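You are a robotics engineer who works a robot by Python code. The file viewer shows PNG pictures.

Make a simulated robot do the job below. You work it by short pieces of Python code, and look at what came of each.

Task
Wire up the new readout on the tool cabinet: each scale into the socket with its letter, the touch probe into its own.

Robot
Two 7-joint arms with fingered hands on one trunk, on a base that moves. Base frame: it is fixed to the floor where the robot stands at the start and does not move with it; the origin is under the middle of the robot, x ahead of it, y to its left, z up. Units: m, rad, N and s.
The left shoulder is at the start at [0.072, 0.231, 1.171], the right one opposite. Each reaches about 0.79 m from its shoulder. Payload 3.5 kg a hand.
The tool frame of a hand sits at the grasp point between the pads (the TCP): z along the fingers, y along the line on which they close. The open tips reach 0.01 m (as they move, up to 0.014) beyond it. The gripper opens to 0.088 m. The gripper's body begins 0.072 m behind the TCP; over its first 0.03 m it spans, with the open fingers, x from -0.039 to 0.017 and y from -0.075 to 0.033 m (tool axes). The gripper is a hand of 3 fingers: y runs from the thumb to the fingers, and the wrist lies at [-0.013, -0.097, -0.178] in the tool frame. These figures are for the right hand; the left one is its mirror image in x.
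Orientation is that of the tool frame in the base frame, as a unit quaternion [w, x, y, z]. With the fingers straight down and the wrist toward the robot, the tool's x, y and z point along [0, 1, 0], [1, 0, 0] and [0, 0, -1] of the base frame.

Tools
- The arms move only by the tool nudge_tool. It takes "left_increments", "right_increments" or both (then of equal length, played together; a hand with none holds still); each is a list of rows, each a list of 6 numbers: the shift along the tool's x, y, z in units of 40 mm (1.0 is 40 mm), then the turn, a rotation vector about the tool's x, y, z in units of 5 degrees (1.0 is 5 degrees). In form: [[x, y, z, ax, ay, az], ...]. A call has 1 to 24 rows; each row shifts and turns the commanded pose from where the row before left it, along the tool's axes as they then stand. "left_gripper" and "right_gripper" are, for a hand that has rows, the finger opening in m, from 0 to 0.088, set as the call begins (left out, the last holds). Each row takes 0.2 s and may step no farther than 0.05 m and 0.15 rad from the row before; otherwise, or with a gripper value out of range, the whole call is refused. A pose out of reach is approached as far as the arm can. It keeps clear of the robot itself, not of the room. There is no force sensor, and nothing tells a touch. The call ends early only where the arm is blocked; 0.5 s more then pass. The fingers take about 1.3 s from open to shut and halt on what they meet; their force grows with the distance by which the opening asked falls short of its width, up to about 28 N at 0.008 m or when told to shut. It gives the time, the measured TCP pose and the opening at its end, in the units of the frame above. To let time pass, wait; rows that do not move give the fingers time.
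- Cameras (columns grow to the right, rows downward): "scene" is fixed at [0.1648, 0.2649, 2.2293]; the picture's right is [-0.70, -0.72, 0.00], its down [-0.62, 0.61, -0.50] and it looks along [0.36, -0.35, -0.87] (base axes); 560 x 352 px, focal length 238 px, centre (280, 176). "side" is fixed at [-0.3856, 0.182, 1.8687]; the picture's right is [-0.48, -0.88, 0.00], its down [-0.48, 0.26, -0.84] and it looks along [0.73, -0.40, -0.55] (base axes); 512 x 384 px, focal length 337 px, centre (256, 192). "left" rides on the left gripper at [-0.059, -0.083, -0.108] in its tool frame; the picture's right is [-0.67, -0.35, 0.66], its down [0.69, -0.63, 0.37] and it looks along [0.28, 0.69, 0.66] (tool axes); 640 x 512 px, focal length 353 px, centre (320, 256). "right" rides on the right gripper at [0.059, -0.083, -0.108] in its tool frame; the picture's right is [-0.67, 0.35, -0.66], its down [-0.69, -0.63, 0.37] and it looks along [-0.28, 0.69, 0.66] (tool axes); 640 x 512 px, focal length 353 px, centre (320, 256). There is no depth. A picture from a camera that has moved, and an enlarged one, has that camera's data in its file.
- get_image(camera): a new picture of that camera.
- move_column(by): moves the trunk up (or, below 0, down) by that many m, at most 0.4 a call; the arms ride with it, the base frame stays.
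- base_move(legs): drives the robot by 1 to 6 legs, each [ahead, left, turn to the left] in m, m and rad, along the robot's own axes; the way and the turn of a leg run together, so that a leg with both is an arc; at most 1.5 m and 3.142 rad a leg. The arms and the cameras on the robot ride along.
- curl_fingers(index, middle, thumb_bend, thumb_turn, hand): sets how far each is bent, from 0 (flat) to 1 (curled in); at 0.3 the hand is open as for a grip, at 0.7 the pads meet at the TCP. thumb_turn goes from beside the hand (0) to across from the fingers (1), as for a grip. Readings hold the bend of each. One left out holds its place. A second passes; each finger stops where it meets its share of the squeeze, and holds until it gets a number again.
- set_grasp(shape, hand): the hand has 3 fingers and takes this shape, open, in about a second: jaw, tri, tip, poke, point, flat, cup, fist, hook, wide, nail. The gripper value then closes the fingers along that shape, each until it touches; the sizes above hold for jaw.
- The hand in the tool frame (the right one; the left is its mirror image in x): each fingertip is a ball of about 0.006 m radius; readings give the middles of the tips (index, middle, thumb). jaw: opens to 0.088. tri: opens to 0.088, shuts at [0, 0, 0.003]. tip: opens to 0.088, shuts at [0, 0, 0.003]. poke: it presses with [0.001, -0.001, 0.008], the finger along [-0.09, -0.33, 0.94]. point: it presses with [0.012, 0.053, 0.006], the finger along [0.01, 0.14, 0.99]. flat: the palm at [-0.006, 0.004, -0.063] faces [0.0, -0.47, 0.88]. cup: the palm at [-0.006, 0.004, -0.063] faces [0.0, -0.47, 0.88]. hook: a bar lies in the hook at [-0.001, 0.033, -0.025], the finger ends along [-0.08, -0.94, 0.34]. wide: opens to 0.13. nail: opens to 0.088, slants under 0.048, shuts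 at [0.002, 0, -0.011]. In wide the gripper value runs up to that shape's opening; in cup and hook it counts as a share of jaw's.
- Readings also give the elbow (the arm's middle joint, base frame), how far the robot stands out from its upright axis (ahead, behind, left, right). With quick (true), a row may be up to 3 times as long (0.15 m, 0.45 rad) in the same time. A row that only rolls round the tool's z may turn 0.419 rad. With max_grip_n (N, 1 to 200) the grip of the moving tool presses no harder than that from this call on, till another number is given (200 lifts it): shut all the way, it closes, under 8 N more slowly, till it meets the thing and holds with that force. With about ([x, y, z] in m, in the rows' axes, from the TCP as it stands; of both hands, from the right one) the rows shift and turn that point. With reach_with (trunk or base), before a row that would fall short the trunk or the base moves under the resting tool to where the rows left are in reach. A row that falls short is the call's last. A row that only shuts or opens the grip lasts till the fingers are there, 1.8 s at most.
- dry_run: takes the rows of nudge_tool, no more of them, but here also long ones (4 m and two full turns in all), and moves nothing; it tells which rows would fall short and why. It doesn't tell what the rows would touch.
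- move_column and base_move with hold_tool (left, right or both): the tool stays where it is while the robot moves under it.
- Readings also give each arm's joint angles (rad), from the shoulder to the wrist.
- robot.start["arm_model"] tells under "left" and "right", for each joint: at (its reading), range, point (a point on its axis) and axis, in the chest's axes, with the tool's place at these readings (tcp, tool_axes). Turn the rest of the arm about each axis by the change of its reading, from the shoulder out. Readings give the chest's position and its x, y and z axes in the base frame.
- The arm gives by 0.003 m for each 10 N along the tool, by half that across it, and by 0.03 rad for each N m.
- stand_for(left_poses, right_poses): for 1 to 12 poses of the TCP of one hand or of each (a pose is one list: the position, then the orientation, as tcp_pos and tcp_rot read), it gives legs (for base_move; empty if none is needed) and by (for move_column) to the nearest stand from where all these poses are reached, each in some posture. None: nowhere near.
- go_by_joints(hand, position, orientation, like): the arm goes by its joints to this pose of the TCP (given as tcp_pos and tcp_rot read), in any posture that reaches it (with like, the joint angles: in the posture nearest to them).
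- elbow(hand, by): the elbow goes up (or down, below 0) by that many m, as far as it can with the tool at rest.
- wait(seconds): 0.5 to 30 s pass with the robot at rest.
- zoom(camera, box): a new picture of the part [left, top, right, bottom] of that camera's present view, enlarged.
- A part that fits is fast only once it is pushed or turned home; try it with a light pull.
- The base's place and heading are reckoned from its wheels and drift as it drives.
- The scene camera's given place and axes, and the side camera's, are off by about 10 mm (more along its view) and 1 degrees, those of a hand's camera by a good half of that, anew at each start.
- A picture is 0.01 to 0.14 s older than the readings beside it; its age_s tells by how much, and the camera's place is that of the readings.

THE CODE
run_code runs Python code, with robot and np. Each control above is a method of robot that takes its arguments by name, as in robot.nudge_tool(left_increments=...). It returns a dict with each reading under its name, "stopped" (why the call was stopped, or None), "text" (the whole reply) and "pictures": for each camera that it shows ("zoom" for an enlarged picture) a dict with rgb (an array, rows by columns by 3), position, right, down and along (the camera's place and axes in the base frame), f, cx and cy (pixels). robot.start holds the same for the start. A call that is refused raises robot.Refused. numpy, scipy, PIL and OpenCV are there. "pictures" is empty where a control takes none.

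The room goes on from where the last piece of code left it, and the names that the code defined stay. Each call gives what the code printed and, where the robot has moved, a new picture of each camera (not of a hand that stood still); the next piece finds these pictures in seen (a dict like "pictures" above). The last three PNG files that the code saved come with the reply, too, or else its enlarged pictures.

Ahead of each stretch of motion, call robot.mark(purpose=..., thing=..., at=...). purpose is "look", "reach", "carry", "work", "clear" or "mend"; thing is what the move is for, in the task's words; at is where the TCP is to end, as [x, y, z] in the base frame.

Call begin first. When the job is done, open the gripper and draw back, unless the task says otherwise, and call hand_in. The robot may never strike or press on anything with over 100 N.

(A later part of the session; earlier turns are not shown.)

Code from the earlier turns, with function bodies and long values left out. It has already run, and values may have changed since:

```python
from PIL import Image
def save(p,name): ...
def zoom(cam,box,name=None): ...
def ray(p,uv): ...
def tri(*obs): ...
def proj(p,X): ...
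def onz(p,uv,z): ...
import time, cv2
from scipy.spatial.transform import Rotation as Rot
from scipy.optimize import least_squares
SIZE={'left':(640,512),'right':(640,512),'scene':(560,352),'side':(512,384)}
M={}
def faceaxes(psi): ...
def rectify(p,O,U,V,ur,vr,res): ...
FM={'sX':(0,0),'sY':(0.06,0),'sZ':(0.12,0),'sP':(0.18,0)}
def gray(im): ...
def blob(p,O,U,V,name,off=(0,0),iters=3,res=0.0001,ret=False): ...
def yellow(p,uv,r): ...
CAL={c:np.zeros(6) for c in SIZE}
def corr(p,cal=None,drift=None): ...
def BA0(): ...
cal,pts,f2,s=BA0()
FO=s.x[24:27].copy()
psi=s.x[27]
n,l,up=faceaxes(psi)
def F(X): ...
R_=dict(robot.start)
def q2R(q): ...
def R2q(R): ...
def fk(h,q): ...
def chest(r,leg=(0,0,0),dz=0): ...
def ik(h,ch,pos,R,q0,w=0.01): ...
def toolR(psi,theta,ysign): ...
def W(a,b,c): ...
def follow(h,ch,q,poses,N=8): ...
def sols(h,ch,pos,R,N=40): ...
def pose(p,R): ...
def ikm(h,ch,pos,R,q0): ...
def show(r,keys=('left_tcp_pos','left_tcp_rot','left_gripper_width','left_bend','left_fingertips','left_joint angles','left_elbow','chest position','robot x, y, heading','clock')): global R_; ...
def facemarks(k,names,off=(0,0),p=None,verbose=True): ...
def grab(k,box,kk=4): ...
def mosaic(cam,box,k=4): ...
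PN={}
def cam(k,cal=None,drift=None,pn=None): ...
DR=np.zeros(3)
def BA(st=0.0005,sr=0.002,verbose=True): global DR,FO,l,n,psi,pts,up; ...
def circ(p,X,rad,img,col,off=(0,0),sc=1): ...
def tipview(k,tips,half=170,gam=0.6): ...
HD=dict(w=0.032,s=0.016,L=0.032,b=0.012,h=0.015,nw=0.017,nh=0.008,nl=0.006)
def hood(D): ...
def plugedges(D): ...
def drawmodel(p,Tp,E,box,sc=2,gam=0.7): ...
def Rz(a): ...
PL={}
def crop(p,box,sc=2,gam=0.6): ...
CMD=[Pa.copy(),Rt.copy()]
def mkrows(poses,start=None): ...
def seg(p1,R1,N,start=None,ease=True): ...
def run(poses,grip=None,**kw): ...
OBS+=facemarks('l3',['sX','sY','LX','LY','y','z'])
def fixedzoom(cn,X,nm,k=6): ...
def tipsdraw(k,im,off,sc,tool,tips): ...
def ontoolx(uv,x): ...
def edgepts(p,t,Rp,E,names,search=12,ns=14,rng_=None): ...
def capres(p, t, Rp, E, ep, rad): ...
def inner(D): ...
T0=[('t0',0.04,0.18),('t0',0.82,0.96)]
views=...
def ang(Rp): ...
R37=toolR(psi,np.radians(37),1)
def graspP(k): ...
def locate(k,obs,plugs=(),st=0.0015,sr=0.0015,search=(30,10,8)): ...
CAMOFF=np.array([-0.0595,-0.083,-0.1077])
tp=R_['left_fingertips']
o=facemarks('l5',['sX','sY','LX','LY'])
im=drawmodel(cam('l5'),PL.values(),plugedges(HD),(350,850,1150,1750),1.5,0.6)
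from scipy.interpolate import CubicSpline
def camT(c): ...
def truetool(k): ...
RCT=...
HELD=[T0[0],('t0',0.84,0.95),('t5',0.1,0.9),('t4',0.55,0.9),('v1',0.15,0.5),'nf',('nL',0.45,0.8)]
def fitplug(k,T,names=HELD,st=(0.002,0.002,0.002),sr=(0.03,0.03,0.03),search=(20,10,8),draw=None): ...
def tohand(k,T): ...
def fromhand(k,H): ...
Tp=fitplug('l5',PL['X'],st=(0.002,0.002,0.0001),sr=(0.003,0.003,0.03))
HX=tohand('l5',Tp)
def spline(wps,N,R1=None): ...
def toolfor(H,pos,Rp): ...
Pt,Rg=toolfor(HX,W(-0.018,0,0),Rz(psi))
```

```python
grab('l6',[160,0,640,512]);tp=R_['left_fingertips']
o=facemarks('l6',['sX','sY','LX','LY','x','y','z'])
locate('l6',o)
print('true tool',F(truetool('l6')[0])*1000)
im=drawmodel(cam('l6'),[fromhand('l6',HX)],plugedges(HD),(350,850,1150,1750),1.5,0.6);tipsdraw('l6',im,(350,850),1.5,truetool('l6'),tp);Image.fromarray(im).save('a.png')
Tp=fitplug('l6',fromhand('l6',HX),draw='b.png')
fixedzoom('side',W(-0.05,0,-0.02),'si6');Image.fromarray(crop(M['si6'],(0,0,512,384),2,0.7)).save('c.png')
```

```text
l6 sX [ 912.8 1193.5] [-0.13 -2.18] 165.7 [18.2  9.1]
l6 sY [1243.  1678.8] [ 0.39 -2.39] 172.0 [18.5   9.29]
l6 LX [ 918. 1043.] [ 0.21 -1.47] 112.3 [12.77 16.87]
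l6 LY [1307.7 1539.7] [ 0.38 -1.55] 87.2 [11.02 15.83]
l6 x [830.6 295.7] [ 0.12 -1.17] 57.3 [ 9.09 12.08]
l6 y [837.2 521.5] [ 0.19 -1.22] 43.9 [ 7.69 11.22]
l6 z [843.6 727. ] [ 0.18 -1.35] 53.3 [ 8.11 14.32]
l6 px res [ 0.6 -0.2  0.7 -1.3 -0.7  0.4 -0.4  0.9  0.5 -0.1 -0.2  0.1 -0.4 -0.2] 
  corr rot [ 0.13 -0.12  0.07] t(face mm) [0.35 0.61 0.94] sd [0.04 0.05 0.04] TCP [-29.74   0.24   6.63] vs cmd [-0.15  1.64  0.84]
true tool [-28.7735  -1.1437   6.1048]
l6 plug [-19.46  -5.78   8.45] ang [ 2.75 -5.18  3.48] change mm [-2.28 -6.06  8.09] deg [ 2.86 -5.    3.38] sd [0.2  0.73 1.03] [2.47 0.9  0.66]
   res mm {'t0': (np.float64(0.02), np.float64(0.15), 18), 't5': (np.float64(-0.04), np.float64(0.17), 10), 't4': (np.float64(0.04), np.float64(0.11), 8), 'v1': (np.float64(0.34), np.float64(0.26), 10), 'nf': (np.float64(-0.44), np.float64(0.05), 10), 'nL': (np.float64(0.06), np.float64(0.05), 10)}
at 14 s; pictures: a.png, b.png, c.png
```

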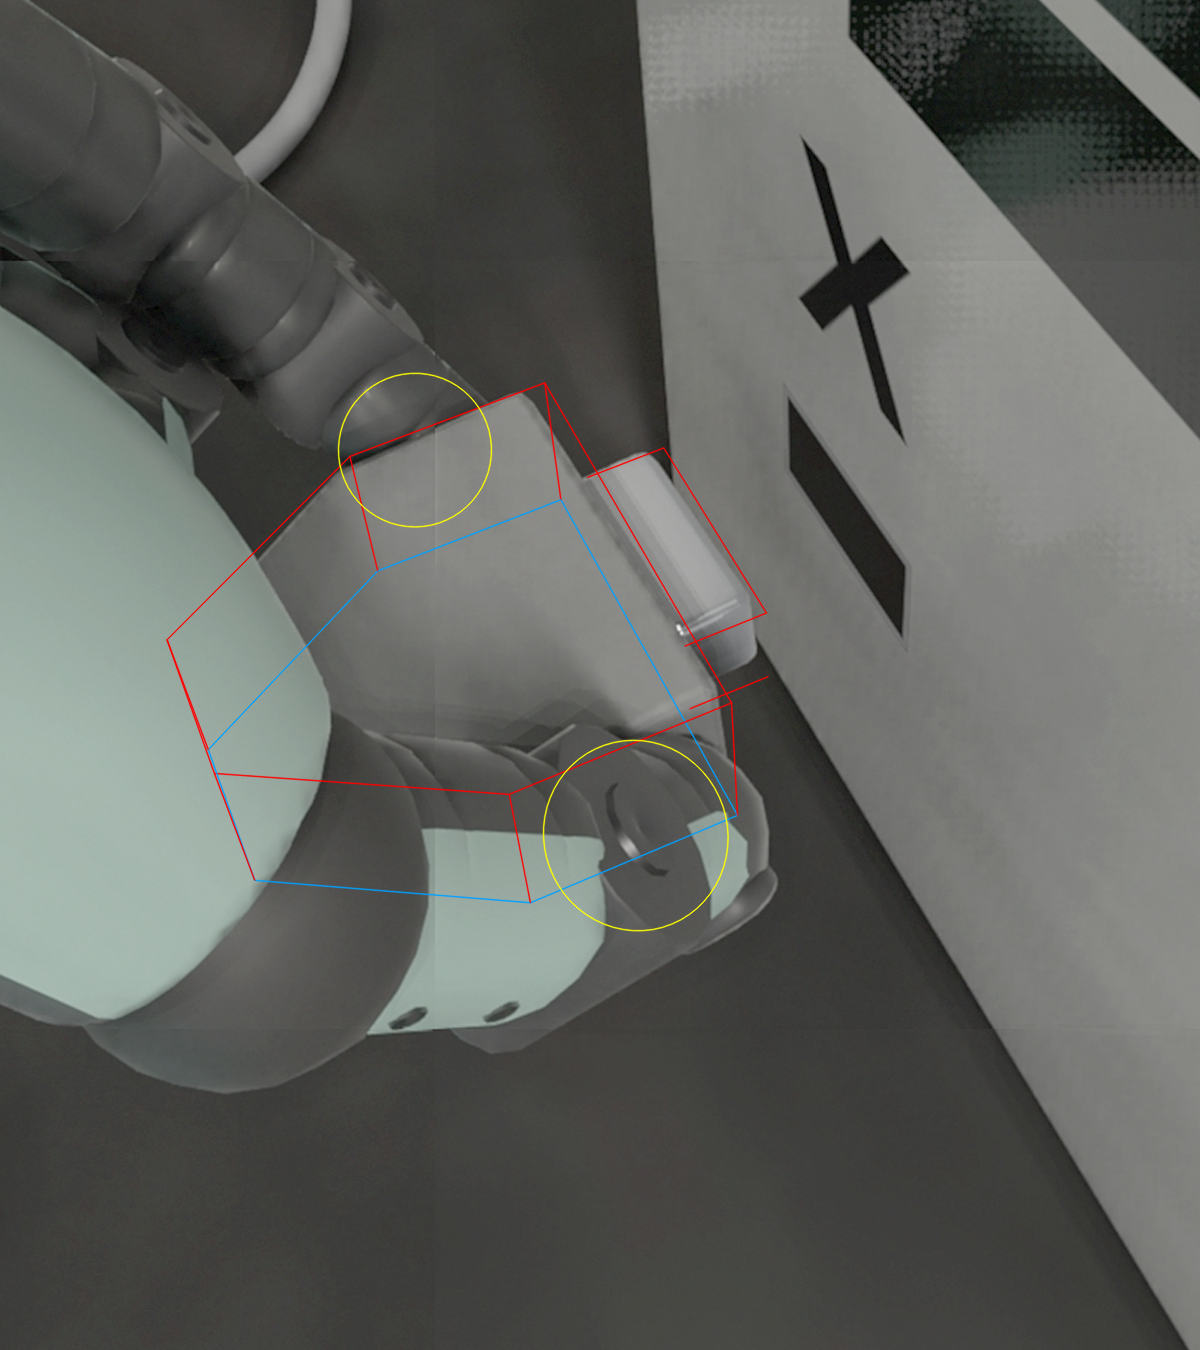

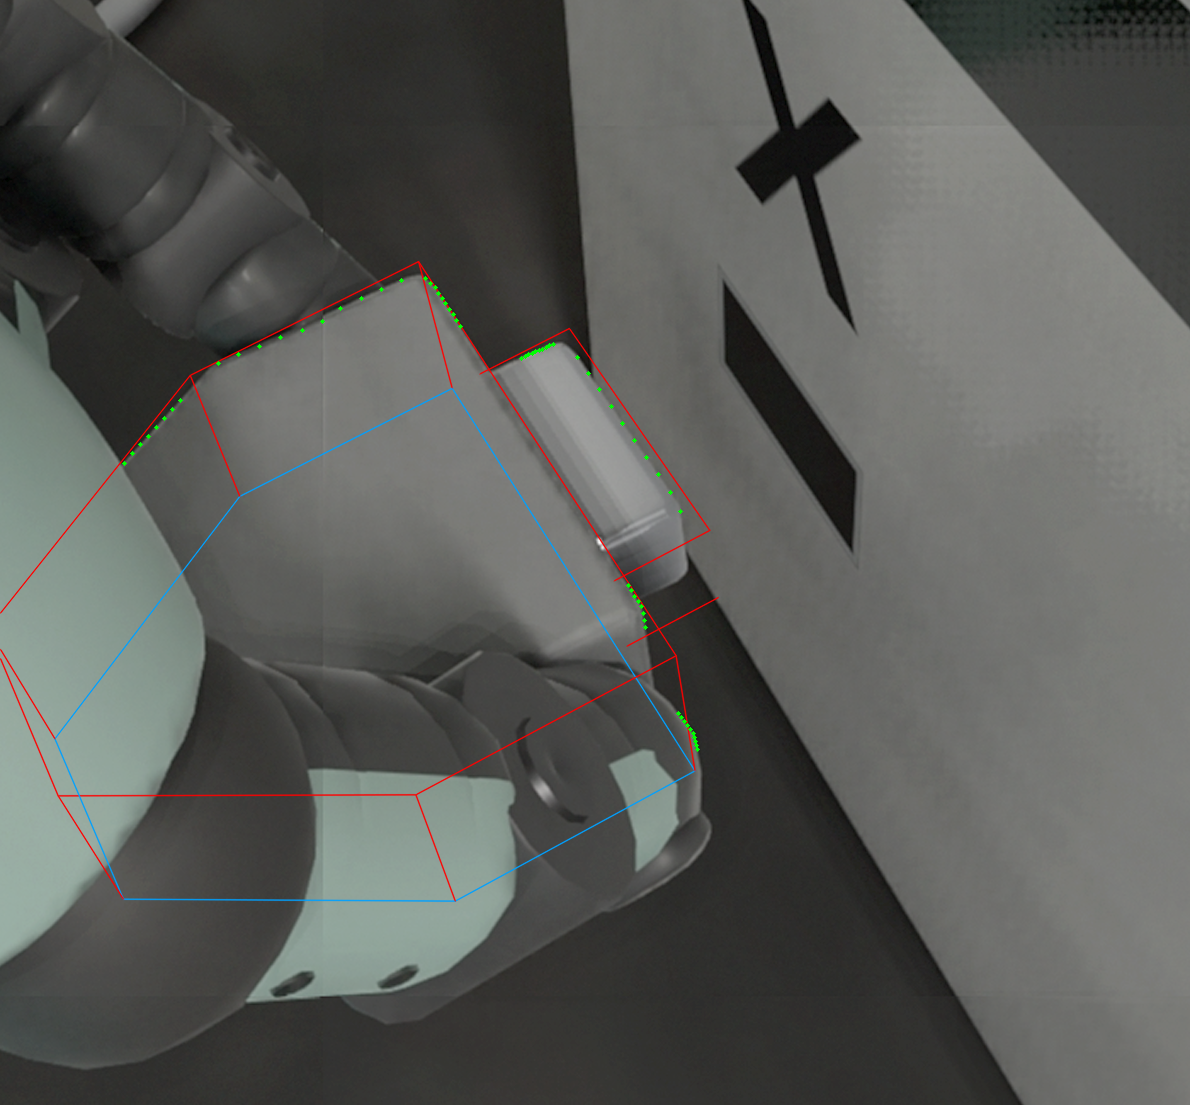

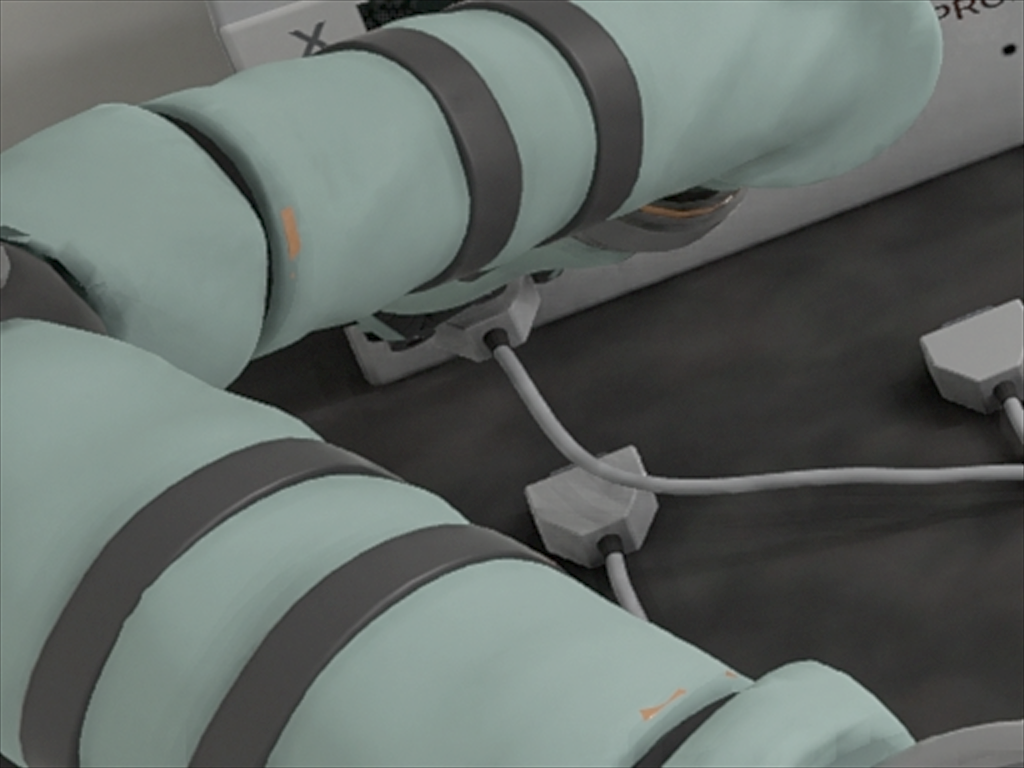

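```python
_pe,_in=plugedges,inner
def plugedges(D):
    E=_pe(D);w,hh,x=D['nw']/2,D['nh']/2,D['nl'];E['nv']=(np.array([x,-w,-hh]),np.array([x,-w,hh]));return E
def inner(D):
    E=_in(D);rn=D['rn'];w,hh,x=D['nw']/2-rn,D['nh']/2-rn,D['nl']-rn;E['nv']=(np.array([x,-w,-hh]),np.array([x,-w,hh]));return E
# face model with the sockets' own offset from the face
OBS+=facemarks('l4',['sX','sY','LX','LY'],p=cam('l4'),verbose=False)+facemarks('l6',['sX','sY','LX','LY','x','y','z'],p=cam('l6'),verbose=False)
FN={k:0. for k in FM}
def BA(st=0.0006,sr=0.0015,verbose=True):
    global FO,psi,n,l,up,DR,pts
    free=sorted({o[1] for o in OBS if o[1] not in FM})
    init=[tri(*[(cam(o[0]),o[2]) for o in OBS if o[1]==f])[0] for f in free]
    fm=[k for k in FM if k!='sX'];cams=list(SIZE);keys=sorted({o[0] for o in OBS});hk=[k for k in keys if M[k]['cam'] in('left','right')]
    grp=lambda k:{'s':None,'L':0,'k':1}.get(k[0],2)
    x0=np.concatenate([np.ravel([CAL[c] for c in cams]),FO,[psi],DR,np.ravel([FM[k] for k in fm]),np.ravel(init),np.ravel([PN.get(k,np.zeros(6)) for k in hk]),[FN['LX'],FN['k00'],FN['x']]])
    by={k:[o for o in OBS if o[0]==k] for k in keys};uvs={k:np.array([o[2] for o in by[k]]) for k in keys};sg={k:np.array([o[3] for o in by[k]])[:,None] for k in keys}
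    def unpack(x):
        cal={c:x[6*i:6*i+6] for i,c in enumerate(cams)};O=x[24:27];n,l,up=faceaxes(x[27]);d=x[28:31]
        f2={k:x[31+2*i:33+2*i] for i,k in enumerate(fm)};f2['sX']=np.zeros(2);fn={k:0 if grp(k) is None else x[-3+grp(k)] for k in FM}
        pts={k:O-l*v[0]+up*v[1]+n*fn[k] for k,v in f2.items()};b=31+2*len(fm)
        for i,k in enumerate(free): pts[k]=x[b+3*i:b+3*i+3]
        b+=3*len(free);pn={k:x[b+6*i:b+6*i+6] for i,k in enumerate(hk)}
        return cal,pts,f2,d,pn,fn
    def res(x,rep=False):
        cal,pts,f2,d,pn,fn=unpack(x);r=[]
        for k in keys:
            e=proj(cam(k,cal[M[k]['cam']],d,pn.get(k)),np.array([pts[o[1]] for o in by[k]]))-uvs[k];r.append((e/sg[k]).ravel())
            if rep: print(k,'rms px',np.sqrt((e**2).mean()).round(2),'' if k not in pn else (np.degrees(pn[k][:3]).round(2),(pn[k][3:]*1000).round(2)))
        for c in cams:
            s=0.55 if c in('left','right') else 1
            r+= [cal[c][:3]/(0.011*s),cal[c][3:]/(np.array([0.007,0.007,0.015])*s)]
        r.append(np.array([f2[k][1] for k in('sY','sZ','sP')])/0.00005)
        zs=np.array([pts[k][2] for k in('Xf','Xn','Zn','Yf','Yn')]);r.append((zs-zs.mean())/0.0003)
        r.append(d/[0.004,0.004,0.005]);r.append(x[-3:]/0.001)
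        for k in hk: r+=[pn[k][:3]/sr,pn[k][3:]/st]
        return np.concatenate(r)
    s=least_squares(res,x0,x_scale=0.001);cal,pts,f2,DR,pn,fn=unpack(s.x)
    C=np.linalg.inv(s.jac.T@s.jac);sd=np.sqrt(np.diag(C))
    CAL.update(cal);FM.update({k:tuple(v) for k,v in f2.items()});FN.update(fn);FO=s.x[24:27].copy();psi=s.x[27];n,l,up=faceaxes(psi);PN.update(pn)
    if verbose: res(s.x,True)
    print('face',FO,np.degrees(psi).round(2),'sd',sd[24:28],'drift',DR,'pitch',FM['sY'][0],FM['sZ'][0]/2,FM['sP'][0]/3,'n offs mm',s.x[-3:]*1000)
    print('left cal',np.degrees(CAL['left'][:3]),CAL['left'][3:],'sd',np.degrees(sd[:3]),sd[3:6])
PF={k:(F(v[0]),Rz(-psi)@v[1]) for k,v in PL.items()}
BA()
PL={k:(W(*v[0]),Rz(psi)@v[1]) for k,v in PF.items()}
NOSE=['nf',('nL',0.45,0.8),('nRb',0.5,0.8),('nv',0.25,0.7)]
views.update({('X','l4'):[T0[0],('t0',0.82,0.93),('t5',0.15,0.9),('t4',0.55,0.9),('v1',0.15,0.85)]+NOSE,('Z','l4'):[T0[0],('t5',0.3,0.9),'v1']+NOSE,('Y','l4'):[T0[0],'t5','t4','nf',NOSE[1]]})
views[('X','l3')]=[T0[0],'t5',('t4',0.45,0.9)]+NOSE;views[('Z','l3')]=[T0[0],('t5',0.55,0.9),'b1',('b2',0.1,0.6),'v1']+NOSE
dk=['w','s','L','h','nl','nw','nh','r','rn']
for it in range(3):
    E=plugedges(HD);cm={k:cam(k) for k in('l1','l2','l3','l4','r0')}
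    EP={key:edgepts(cm[key[1]],*PL[key[0]],E,nms,search=11 if key[1] in('l2','l3','l4') else 4,ns=8) for key,nms in views.items()}
    def res(x):
        D=HD|dict(zip(dk,x[:9]));Ei=inner(D);r=[]
        for (pk,vk),ep in EP.items():
            i='ZXY'.index(pk);y=x[9+6*i:15+6*i];r.append(capres(cm[vk],y[:3],Rz(psi)@Rot.from_rotvec(y[3:]).as_matrix(),Ei,ep,(D['r'],D['rn']))/0.0001)
        r.append(np.array([x[9+6*i+j] for i in range(3) for j in(3,4)])/0.002);r.append((x[7:9]-0.001)/0.0001)
        return np.concatenate(r)
    s=least_squares(res,np.r_[[HD[k] for k in dk],np.ravel([np.r_[PL[k][0],Rot.from_matrix(Rz(-psi)@PL[k][1]).as_rotvec()] for k in 'ZXY'])],x_scale=0.001,loss='soft_l1')
    HD.update(zip(dk,s.x[:9]))
    for i,k in enumerate('ZXY'): PL[k]=(s.x[9+6*i:12+6*i],Rz(psi)@Rot.from_rotvec(s.x[12+6*i:15+6*i]).as_matrix())
print({k:round(float(v)*1000,2) for k,v in HD.items()},np.median(np.abs(s.fun)))
for k in PL: print(k,(F(PL[k][0])*1000).round(2),ang(PL[k][1]))
HELD=[T0[0],('t0',0.8,0.9),('t5',0.15,0.9),('t4',0.55,0.9),('v1',0.62,0.85)]+NOSE
def locate(k,obs,plugs=(),st=0.0015,sr=0.0012,search=(30,10,8)):
    pn=np.zeros(6);X=np.array([FO-l*FM[o[1]][0]+up*FM[o[1]][1]+n*FN[o[1]] for o in obs]).reshape(-1,3);uv=np.array([o[2] for o in obs]).reshape(-1,2)
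    E=plugedges(HD);Ei=inner(HD)
    for sz in (None,)+tuple(search if plugs else ()):
        c=cam(k,pn=pn);eps=[] if sz is None else [(pk,edgepts(c,*PL[pk],E,nms,search=sz,ns=8)) for pk,nms in plugs]
        def res(x):
            c=cam(k,pn=x);r=[((proj(c,X)-uv)/0.5).ravel(),x[:3]/sr,x[3:]/st]
            for pk,ep in eps: r.append(capres(c,*PL[pk],Ei,ep,(HD['r'],HD['rn']))/0.0003)
            return np.concatenate(r)
        s=least_squares(res,pn,x_scale=0.001,loss='soft_l1',f_scale=2);pn=s.x
    PN[k]=pn;sd=np.sqrt(np.diag(np.linalg.inv(s.jac.T@s.jac)));tc=truetool(k)[0]
    print(k,'px res',(s.fun[:2*len(obs)]*0.5).round(1),'\n  corr rot',np.degrees(pn[:3]).round(2),'t(face mm)',(np.array([pn[3:]@n,pn[3:]@l,pn[5]])*1000).round(2),'sd',(sd[3:]*1000).round(2),'TCP',(F(tc)*1000).round(2),'vs cmd',((F(tc)-F(CMD[0]))*1000).round(2))
locate('l5',facemarks('l5',['sX','sY','LX','LY'],verbose=False),[('Y',[T0[0],'t5','t4','nf'])],search=(20,8))
Tp=fitplug('l5',PL['X'],HELD,search=(12,10,8));HX=tohand('l5',Tp)
T=fromhand('l6',HX);print('pred',F(T[0])*1000,ang(T[1]))
Tp=fitplug('l6',(T[0]-0.001*n,T[1]),HELD,st=(0.002,0.002,0.002),search=(14,10,8),draw='b.png')
Tp=fitplug('l6',(T[0]-0.001*n,T[1]),HELD,st=(0.002,0.0004,0.002),search=(14,10,8))
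```

```text
l0 rms px 0.08 (array([-0.05, -0.01, -0.03]), array([-0.1 , -0.06, -0.05]))
l0b rms px 0.22 (array([-0.01,  0.01, -0.04]), array([-0.02, -0.05,  0.02]))
l1 rms px 0.07 (array([0.07, 0.04, 0.05]), array([ 0.15,  0.13, -0.07]))
l2 rms px 0.21 (array([ 0.03,  0.04, -0.01]), array([-0.52, -0.19, -0.04]))
l3 rms px 0.15 (array([-0.08, -0.  , -0.01]), array([ 0.09, -0.58, -0.57]))
l4 rms px 0.11 (array([ 0.02, -0.03, -0.01]), array([0.26, 0.68, 0.  ]))
l6 rms px 0.11 (array([ 0.04, -0.  ,  0.05]), array([0.06, 0.02, 0.61]))
r0 rms px 0.07 (array([0.05, 0.02, 0.04]), array([ 0.12,  0.21, -0.16]))
r1 rms px 0.08 (array([-0.02,  0.  , -0.03]), array([-0.03, -0.09,  0.25]))
sc0 rms px 0.07 
si0 rms px 0.1 
face [0.8249 0.3519 0.999 ] 7.4 sd [0.001  0.0011 0.0027 0.0028] drift [-0.0003  0.0017 -0.0026] pitch 0.05805990772608156 0.058050043429735944 0.058069808273295415 n offs mm [0.3657 0.2939 0.3706]
left cal [-0.2976  0.0125  0.5415] [-0.0024  0.0018 -0.0061] sd [0.0781 0.0922 0.122 ] [0.0011 0.0012 0.0026]
{'w': 32.2, 's': 16.19, 'L': 33.9, 'b': 12.0, 'h': 15.35, 'nw': 16.3, 'nh': 8.34, 'nl': 6.27, 'r': 1.61, 'rn': 0.95} 0.436588809445536
Z [-92.27  -8.86 -34.42] [ 0.01  0.01 -0.07]
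X [-95.59 -64.7  -34.49] [-0.08 -0.06 -0.05]
Y [ -94.97 -127.05  -34.46] [0.22 0.02 0.16]
l5 px res [-0.1 -0.   0.4 -0.1 -0.1 -0.1 -0.1  0.3] 
  corr rot [ 0.01 -0.   -0.02] t(face mm) [ 0.39  0.65 -0.03] sd [0.08 0.09 0.13] TCP [-106.95  -65.33  -29.42] vs cmd [-78.13 -64.94 -34.6 ]
l5 plug [-95.68 -64.51 -33.88] ang [-0.45 -0.58  0.17] change mm [-0.09  0.18  0.61] deg [-0.38 -0.52  0.22] sd [0.12 0.36 0.47] [0.67 0.35 0.18]
   res mm {'t0': (np.float64(0.0), np.float64(0.06), 18), 't5': (np.float64(0.01), np.float64(0.03), 10), 't4': (np.float64(-0.01), np.float64(0.02), 9), 'v1': (np.float64(-0.01), np.float64(0.01), 10), 'nf': (np.float64(-0.01), np.float64(0.01), 10), 'nL': (np.float64(0.0), np.float64(0.02), 10), 'nv': (np.float64(0.04), np.float64(0.02), 5)}
pred [-17.033    0.0838   0.679 ] [-0.57 -0.45  0.2 ]
l6 plug [-17.71   0.18   1.49] ang [-1.98 -3.14  2.18] change mm [0.33 0.09 0.81] deg [-1.41 -2.69  1.97] sd [0.09 0.25 0.35] [0.71 0.32 0.17]
   res mm {'t0': (np.float64(0.02), np.float64(0.15), 19), 't5': (np.float64(-0.01), np.float64(0.06), 8), 't4': (np.float64(0.0), np.float64(0.01), 10), 'v1': (np.float64(-0.02), np.float64(0.01), 10), 'nf': (np.float64(-0.02), np.float64(0.02), 10), 'nL': (np.float64(0.01), np.float64(0.02), 10), 'nRb': (np.float64(-0.0), np.float64(0.01), 10), 'nv': (np.float64(0.02), np.float64(0.02), 10)}
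l6 plug [-17.72   0.16   1.52] ang [-1.98 -3.15  2.17] change mm [0.32 0.07 0.84] deg [-1.41 -2.71  1.97] sd [0.08 0.21 0.3 ] [0.68 0.31 0.17]
   res mm {'t0': (np.float64(0.02), np.float64(0.15), 19), 't5': (np.float64(-0.01), np.float64(0.05), 8), 't4': (np.float64(-0.0), np.float64(0.01), 10), 'v1': (np.float64(-0.02), np.float64(0.01), 10), 'nf': (np.float64(-0.02), np.float64(0.02), 10), 'nL': (np.float64(0.0), np.float64(0.02), 10), 'nRb': (np.float64(-0.0), np.float64(0.01), 10), 'nv': (np.float64(0.02), np.float64(0.02), 10)}
at 14 s; pictures: b.png
```

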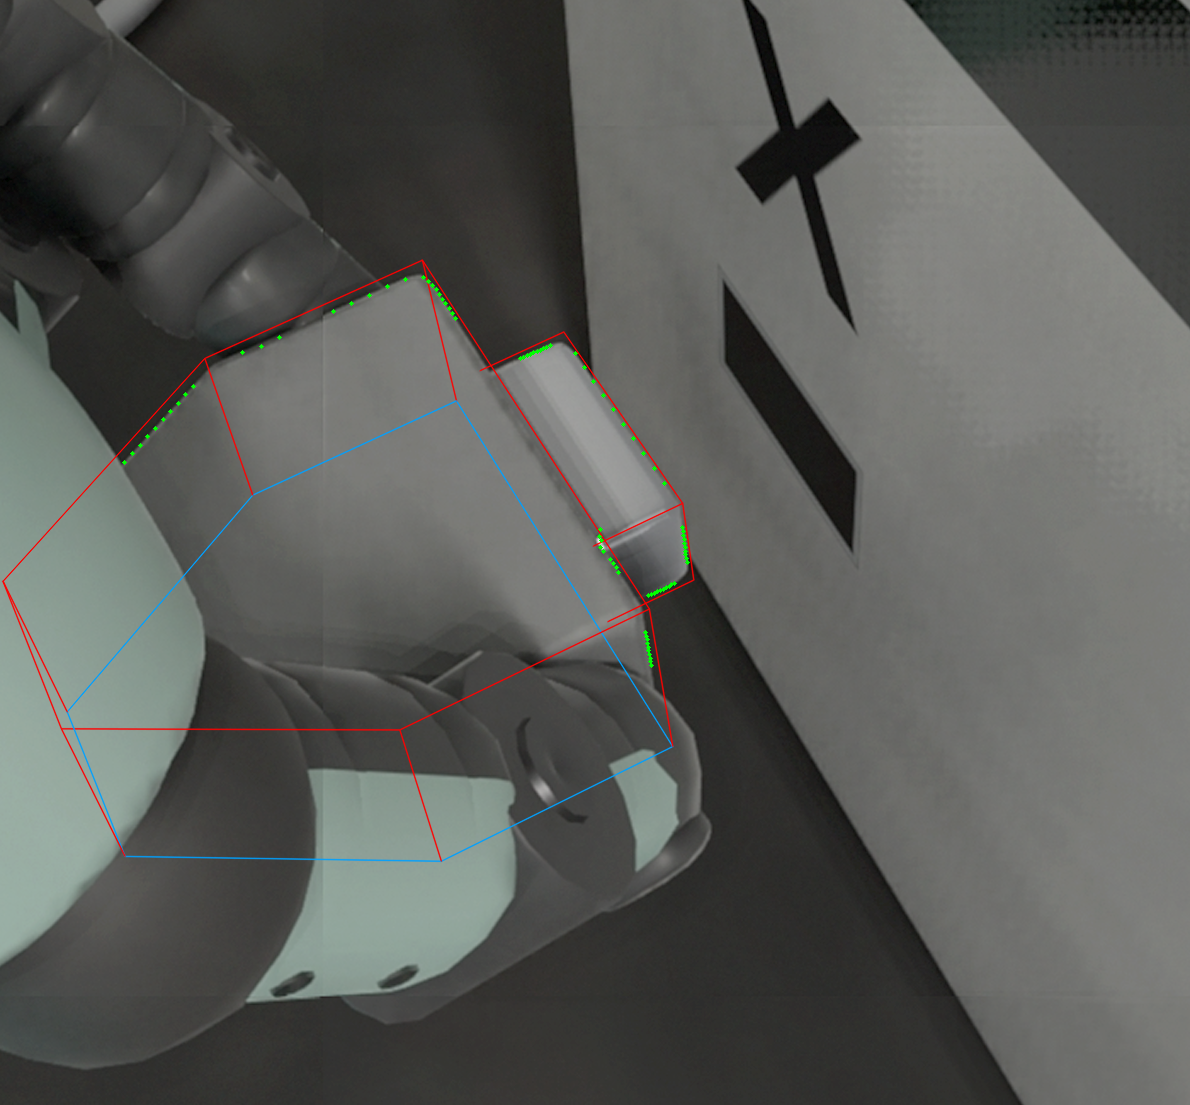

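```python
HELD=[('t0',0.05,0.2),('t5',0.15,0.9),('t4',0.55,0.9),('v1',0.62,0.85),'nf',('nL',0.45,0.8),('nRb',0.5,0.8),('nv',0.25,0.7)]
T4=fitplug('l4',PL['X'],HELD,search=(12,10,8))
Tp=fitplug('l6',Tp,HELD,st=(0.002,0.001,0.002),search=(10,8))
def nose(T): return T[0]+T[1]@np.array([HD['nl'],0,0])
def retarget(T,nosepos,Rp=None,frac=1.0):
    # rigid move that takes the held plug's nose to nosepos, squared to the face
    Rp=Rz(psi) if Rp is None else Rp;D=Rot.from_rotvec(frac*Rot.from_matrix(Rp@T[1].T).as_rotvec()).as_matrix()
    return nosepos+D@(CMD[0]-nose(T)),D@CMD[1]
print('nose',F(nose(Tp))*1000,'true-cmd',(F(truetool('l6')[0])-F(CMD[0]))*1000)
P1,R1=retarget(Tp,W(-0.003,0,0.0002),frac=0.85);print(F(P1)*1000,np.degrees(Rot.from_matrix(R1@CMD[1].T).as_rotvec()))
print(robot.dry_run(left_increments=mkrows([(P1,R1),(P1+n*0.018,R1)]))['text'])
r=run(seg(P1,R1,4))
def look(k,marks,H,draw='a.png',names=None,search=(14,10,8)):
    grab(k,[160,0,640,512]);o=facemarks(k,marks,verbose=False);locate(k,o);o=facemarks(k,marks,p=cam(k),verbose=False);locate(k,o)
    T=fitplug(k,fromhand(k,H),names or HELD,st=(0.002,0.001,0.002),search=search,draw=draw);print('NOSE',(F(nose(T))*1000).round(2));return T,tohand(k,T)
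HX=tohand('l6',Tp)
Tp,HX=look('l7',['sY','LX','LY','x','y','z'],HX)
```

```text
l4 plug [-95.69 -65.   -34.15] ang [-0.1  -0.4  -0.12] change mm [-0.1  -0.3   0.34] deg [-0.03 -0.34 -0.07] sd [0.17 0.48 0.59] [0.85 0.57 0.23]
   res mm {'t0': (np.float64(-0.01), np.float64(0.05), 10), 't5': (np.float64(0.02), np.float64(0.01), 10), 't4': (np.float64(-0.02), np.float64(0.03), 9), 'v1': (np.float64(-0.01), np.float64(0.01), 10), 'nf': (np.float64(-0.0), np.float64(0.01), 10), 'nL': (np.float64(-0.01), np.float64(0.02), 10), 'nv': (np.float64(0.03), np.float64(0.01), 4)}
l6 plug [-17.72   0.14   1.55] ang [-1.97 -3.26  2.12] change mm [-0.   -0.02  0.03] deg [ 0.01 -0.1  -0.05] sd [0.08 0.25 0.33] [0.74 0.38 0.18]
   res mm {'t0': (np.float64(0.0), np.float64(0.07), 10), 't5': (np.float64(-0.01), np.float64(0.05), 8), 't4': (np.float64(0.0), np.float64(0.01), 10), 'v1': (np.float64(-0.0), np.float64(0.01), 10), 'nf': (np.float64(-0.02), np.float64(0.02), 10), 'nL': (np.float64(0.0), np.float64(0.02), 10), 'nRb': (np.float64(-0.01), np.float64(0.01), 10), 'nv': (np.float64(0.02), np.float64(0.02), 10)}
nose [-11.4641   0.3792   1.9044] true-cmd [ 0.527  -0.3368 -0.0165]
[-20.1978  -0.3288   4.2978] [ 1.3034  2.9596 -1.8048]
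every row is in reach
left fingertips at the last pose, as now bent (base frame): [[0.822, 0.37, 1.001], [0.79, 0.345, 1.04], [0.827, 0.333, 1.001]]
stopped: None
  left_gripper_width 0.0265
  left_bend [0.57, 1.0, 0.59, 1.0]
  left_fingertips [[0.0009, 0.0191, 0.0025], [0.0072, -0.0022, -0.0485], [-0.0014, -0.0191, 0.002]]
  left_joint angles [1.778, 1.141, -1.74, 1.679, 1.599, -1.908, -2.819]
  clock 15.0
  tcp(face mm) [-18.8  -0.5   3.7] meas-cmd [ 1.4 -0.2 -0.6] rot err [-0.13 -0.22  0.16]
l7 px res [-0.1 -0.4  2.4  5.6 -0.1  0.2  0.4  0.5 -0.7 -0.7 -0.6 -0.8] 
  corr rot [ 0.01 -0.03 -0.  ] t(face mm) [ 0.13 -0.06  0.21] sd [0.05 0.04 0.04] TCP [-19.47  -1.49   4.27] vs cmd [ 0.73 -1.17 -0.02]
l7 px res [-0.1 -0.3  2.4  5.8 -0.   0.1  0.4  0.6 -0.7 -0.8 -0.6 -1. ] 
  corr rot [ 0.   -0.03 -0.  ] t(face mm) [ 0.12 -0.07  0.23] sd [0.05 0.04 0.04] TCP [-19.47  -1.5    4.29] vs cmd [ 0.72 -1.17 -0.01]
l7 plug [-9.46 -1.04  0.1 ] ang [ 0.08 -0.42 -0.99] change mm [-0.41 -0.18 -0.1 ] deg [ 0.35  0.17 -1.33] sd [0.08 0.25 0.35] [0.79 0.39 0.18]
   res mm {'t0': (np.float64(-0.01), np.float64(0.07), 10), 't5': (np.float64(-0.01), np.float64(0.05), 8), 't4': (np.float64(-0.0), np.float64(0.01), 10), 'v1': (np.float64(-0.0), np.float64(0.02), 10), 'nf': (np.float64(0.33), np.float64(0.51), 10), 'nL': (np.float64(0.0), np.float64(0.01), 10), 'nRb': (np.float64(0.0), np.float64(0.02), 10), 'nv': (np.float64(-0.01), np.float64(0.02), 10)}
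NOSE [-3.19 -1.14  0.14]
at 15 s; pictures: scene, left, side, a.png
```

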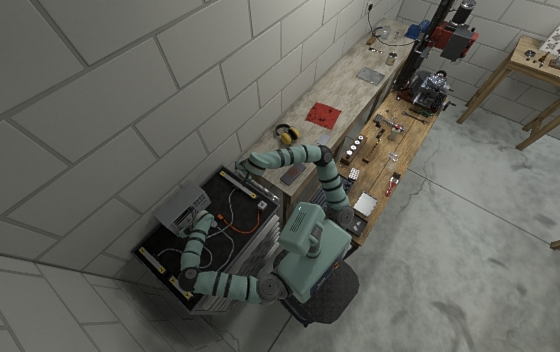

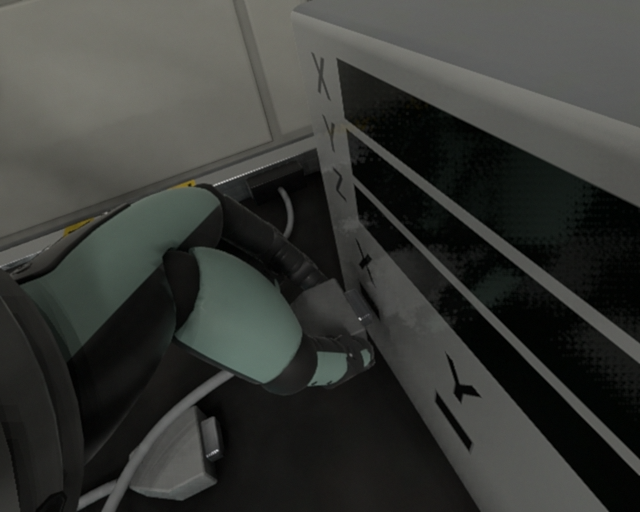

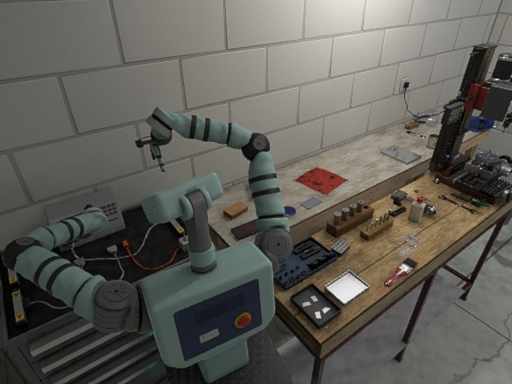

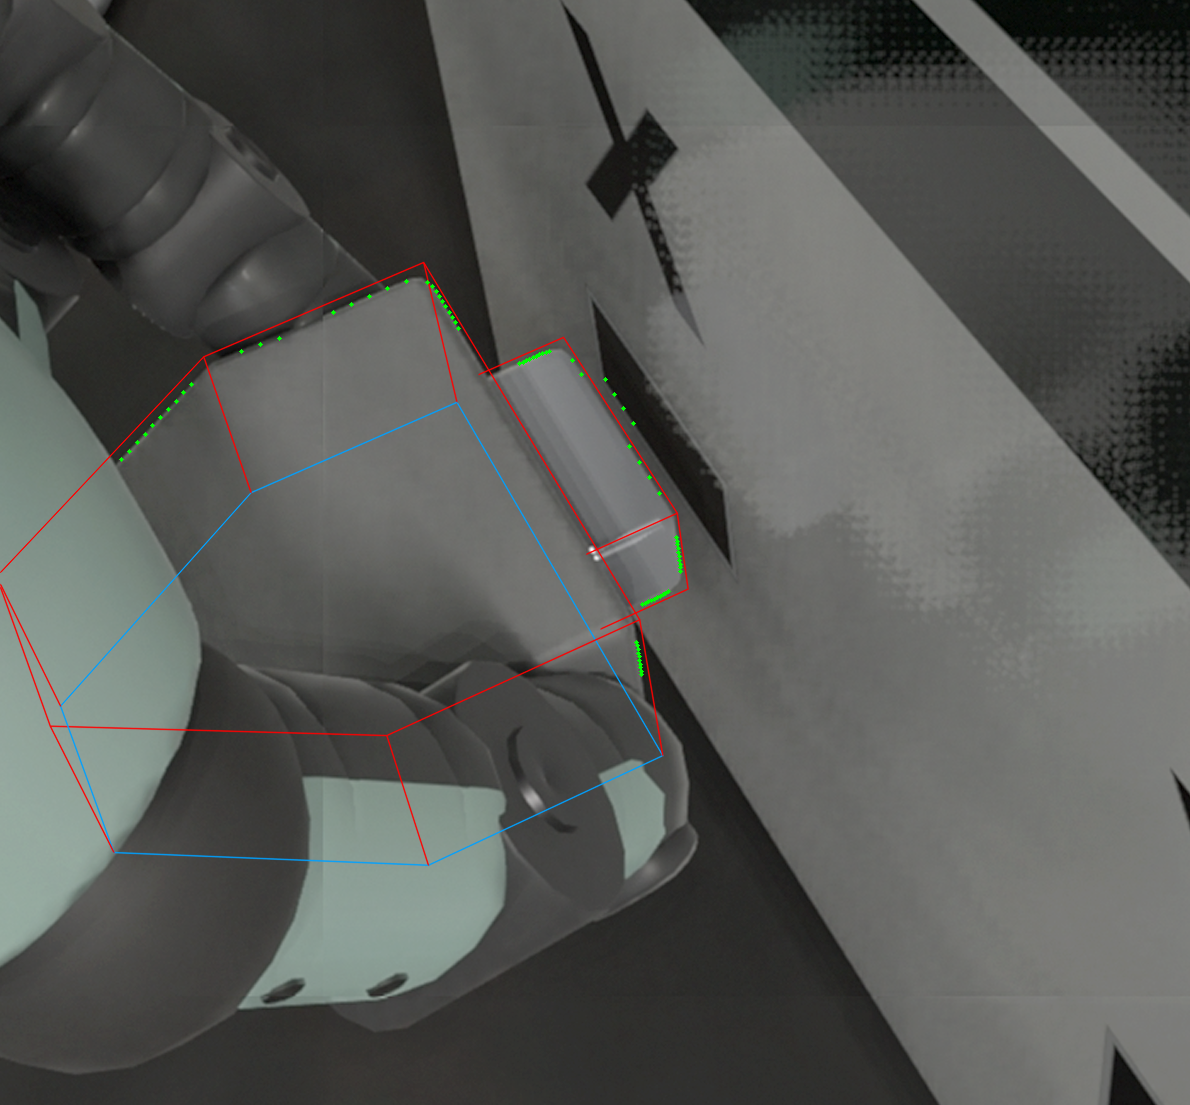

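```python
robot.mark(purpose='work',thing="press X scale's plug into socket X",at=[float(v) for v in CMD[0]+n*0.0098+l*0.001])
P1,R1=retarget(Tp,W(-0.0015,-0.0001,0.0003),frac=0.7)
r=run([(P1,R1),(P1+n*0.0015,R1),(P1+n*0.003,R1),(P1+n*0.0048,R1)])
HELD2=[('t0',0.05,0.2),('t5',0.15,0.9),('t4',0.55,0.9),('v1',0.62,0.85),('nL',0.2,0.4),('nRb',0.25,0.45)]
Tp,HX=look('l8',['sY','LY','x','y','z'],HX,names=HELD2)
```

```text
stopped: None
  left_gripper_width 0.0263
  left_bend [0.57, 1.0, 0.59, 1.0]
  left_fingertips [[0.0009, 0.0191, 0.0025], [0.0072, -0.0022, -0.0485], [0.0014, -0.0193, 0.0022]]
  left_joint angles [1.775, 1.126, -1.735, 1.635, 1.611, -1.904, -2.847]
  clock 16.4
  tcp(face mm) [-15.1   0.9   4.8] meas-cmd [-1.4  0.4  0.2] rot err [-0.18  0.21 -0.19]
l8 px res [ 0.1  0.1 -0.2 -0.   0.5  0.4 -1.2 -5.9  0.5  0.8] 
  corr rot [-0.02  0.02 -0.02] t(face mm) [0.9  0.19 0.09] sd [0.05 0.04 0.04] TCP [-14.5   -0.32   5.38] vs cmd [-0.81 -0.84  0.84]
l8 px res [ 0.1  0.  -0.2 -0.   0.5  0.3 -1.7 -8.6  0.6  1.1] 
  corr rot [-0.02  0.02 -0.02] t(face mm) [0.91 0.21 0.08] sd [0.05 0.04 0.04] TCP [-14.5   -0.3    5.38] vs cmd [-0.81 -0.82  0.84]
l8 plug [-5.63  0.35  1.04] ang [ 0.65 -2.09 -1.67] change mm [-1.09  0.08 -0.03] deg [ 0.55 -2.4  -1.26] sd [0.09 0.44 0.63] [1.21 0.59 0.31]
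   res mm {'t0': (np.float64(-0.0), np.float64(0.09), 9), 't5': (np.float64(-0.02), np.float64(0.05), 8), 't4': (np.float64(-0.01), np.float64(0.01), 9), 'v1': (np.float64(-0.01), np.float64(0.15), 8), 'nL': (np.float64(0.03), np.float64(0.0), 10), 'nRb': (np.float64(0.01), np.float64(0.01), 10)}
NOSE [0.63 0.17 1.27]
at 16 s; pictures: scene, left, side, a.png
```

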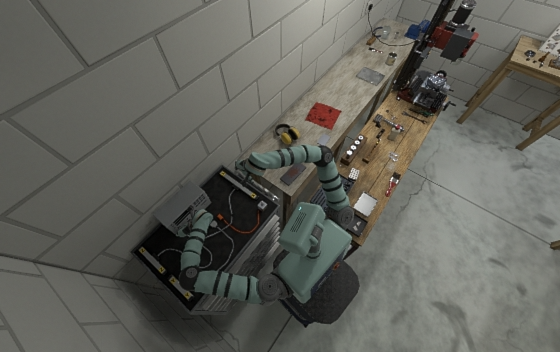

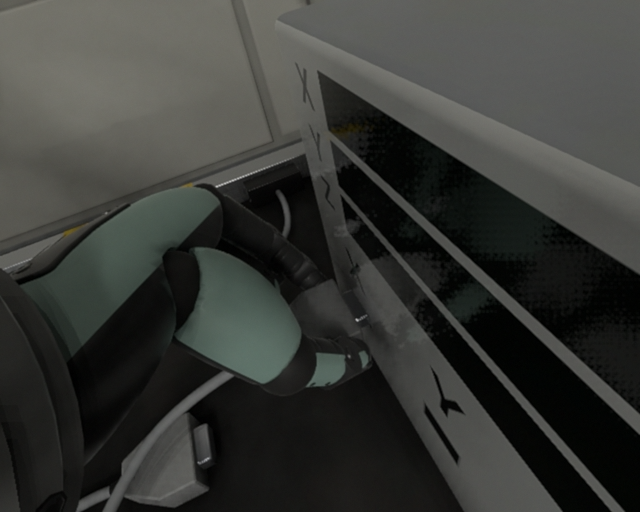

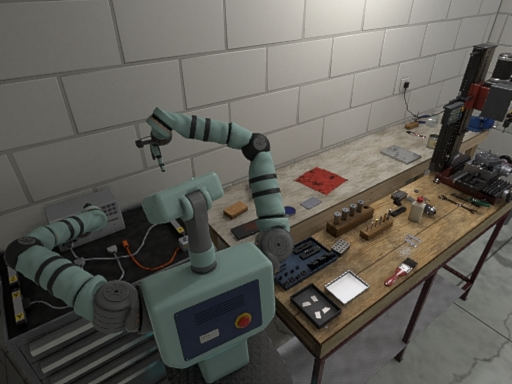

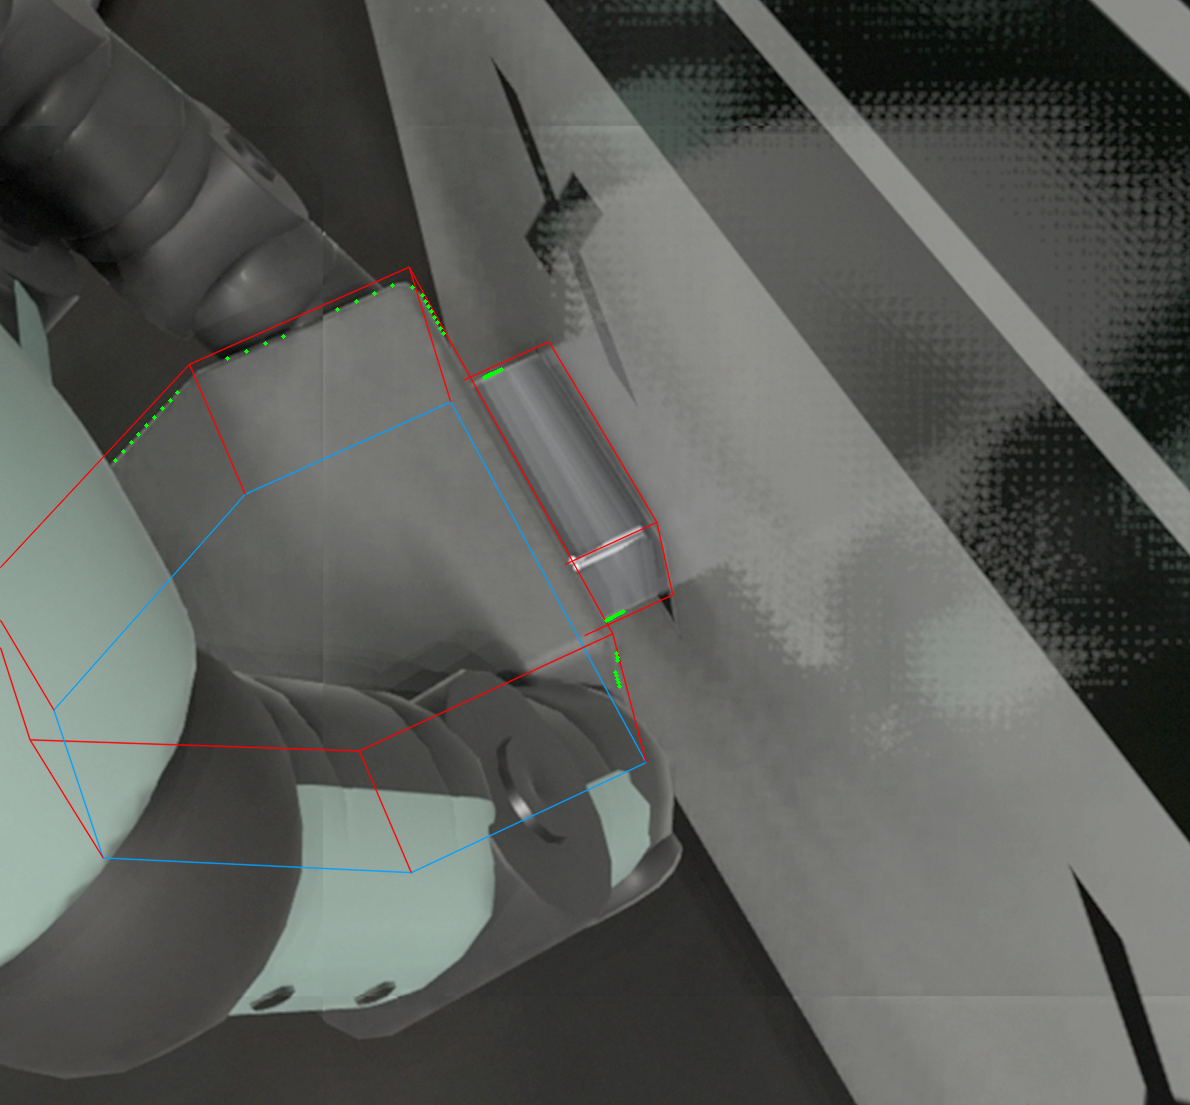

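```python
D=Rot.from_rotvec(l*np.radians(1.0)+up*np.radians(0.5)).as_matrix();piv=nose(Tp)+n*0.0026-up*0.0005
R1=D@CMD[1];P1=piv+D@(CMD[0]-piv)-l*0.0004-up*0.0008
r=run([(P1-n*0.002,R1),(P1-n*0.0022,R1),(P1-n*0.001,R1),(P1+n*0.0005-up*0.0001,R1),(P1+n*0.0015-up*0.0003,R1)])
Tp,HX=look('l9',['sY','LY','x','z'],HX,names=HELD2)
```

```text
stopped: None
  left_gripper_width 0.0232
  left_bend [0.57, 1.0, 0.6, 1.0]
  left_fingertips [[-0.0002, 0.0189, 0.0026], [0.0072, -0.0022, -0.0485], [0.0007, -0.0181, 0.0025]]
  left_joint angles [1.777, 1.112, -1.733, 1.614, 1.634, -1.913, -2.855]
  clock 17.7
  tcp(face mm) [-14.3   0.3   5.7] meas-cmd [-2.2  0.3  1.9] rot err [0.04 0.04 0.07]
l9 px res [-0.2 -0.1  0.1  0.3  0.4  0.2 -0.4 -0.5] 
  corr rot [ 0.05  0.09 -0.04] t(face mm) [0.52 1.17 1.33] sd [0.05 0.04 0.04] TCP [-13.99  -1.11   5.18] vs cmd [-1.87 -1.08  1.45]
l9 px res [-0.   0.  -0.   0.1  0.4  0.2 -0.4 -0.5] 
  corr rot [ 0.02  0.09 -0.05] t(face mm) [0.52 1.16 1.32] sd [0.05 0.04 0.04] TCP [-13.99  -1.12   5.18] vs cmd [-1.87 -1.09  1.45]
l9 plug [-5.25 -0.01  1.12] ang [ 0.27 -2.22 -2.65] change mm [-0.06  0.38  0.39] deg [-0.38 -0.88 -1.48] sd [0.07 0.47 0.67] [1.17 0.5  0.22]
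   res mm {'t0': (np.float64(0.01), np.float64(0.01), 8), 't5': (np.float64(-0.03), np.float64(0.07), 8), 't4': (np.float64(0.0), np.float64(0.02), 10), 'v1': (np.float64(-0.01), np.float64(0.03), 8), 'nL': (np.float64(0.01), np.float64(0.01), 10), 'nRb': (np.float64(-0.02), np.float64(0.12), 10)}
NOSE [ 1.01 -0.3   1.37]
at 18 s; pictures: scene, side, a.png
```

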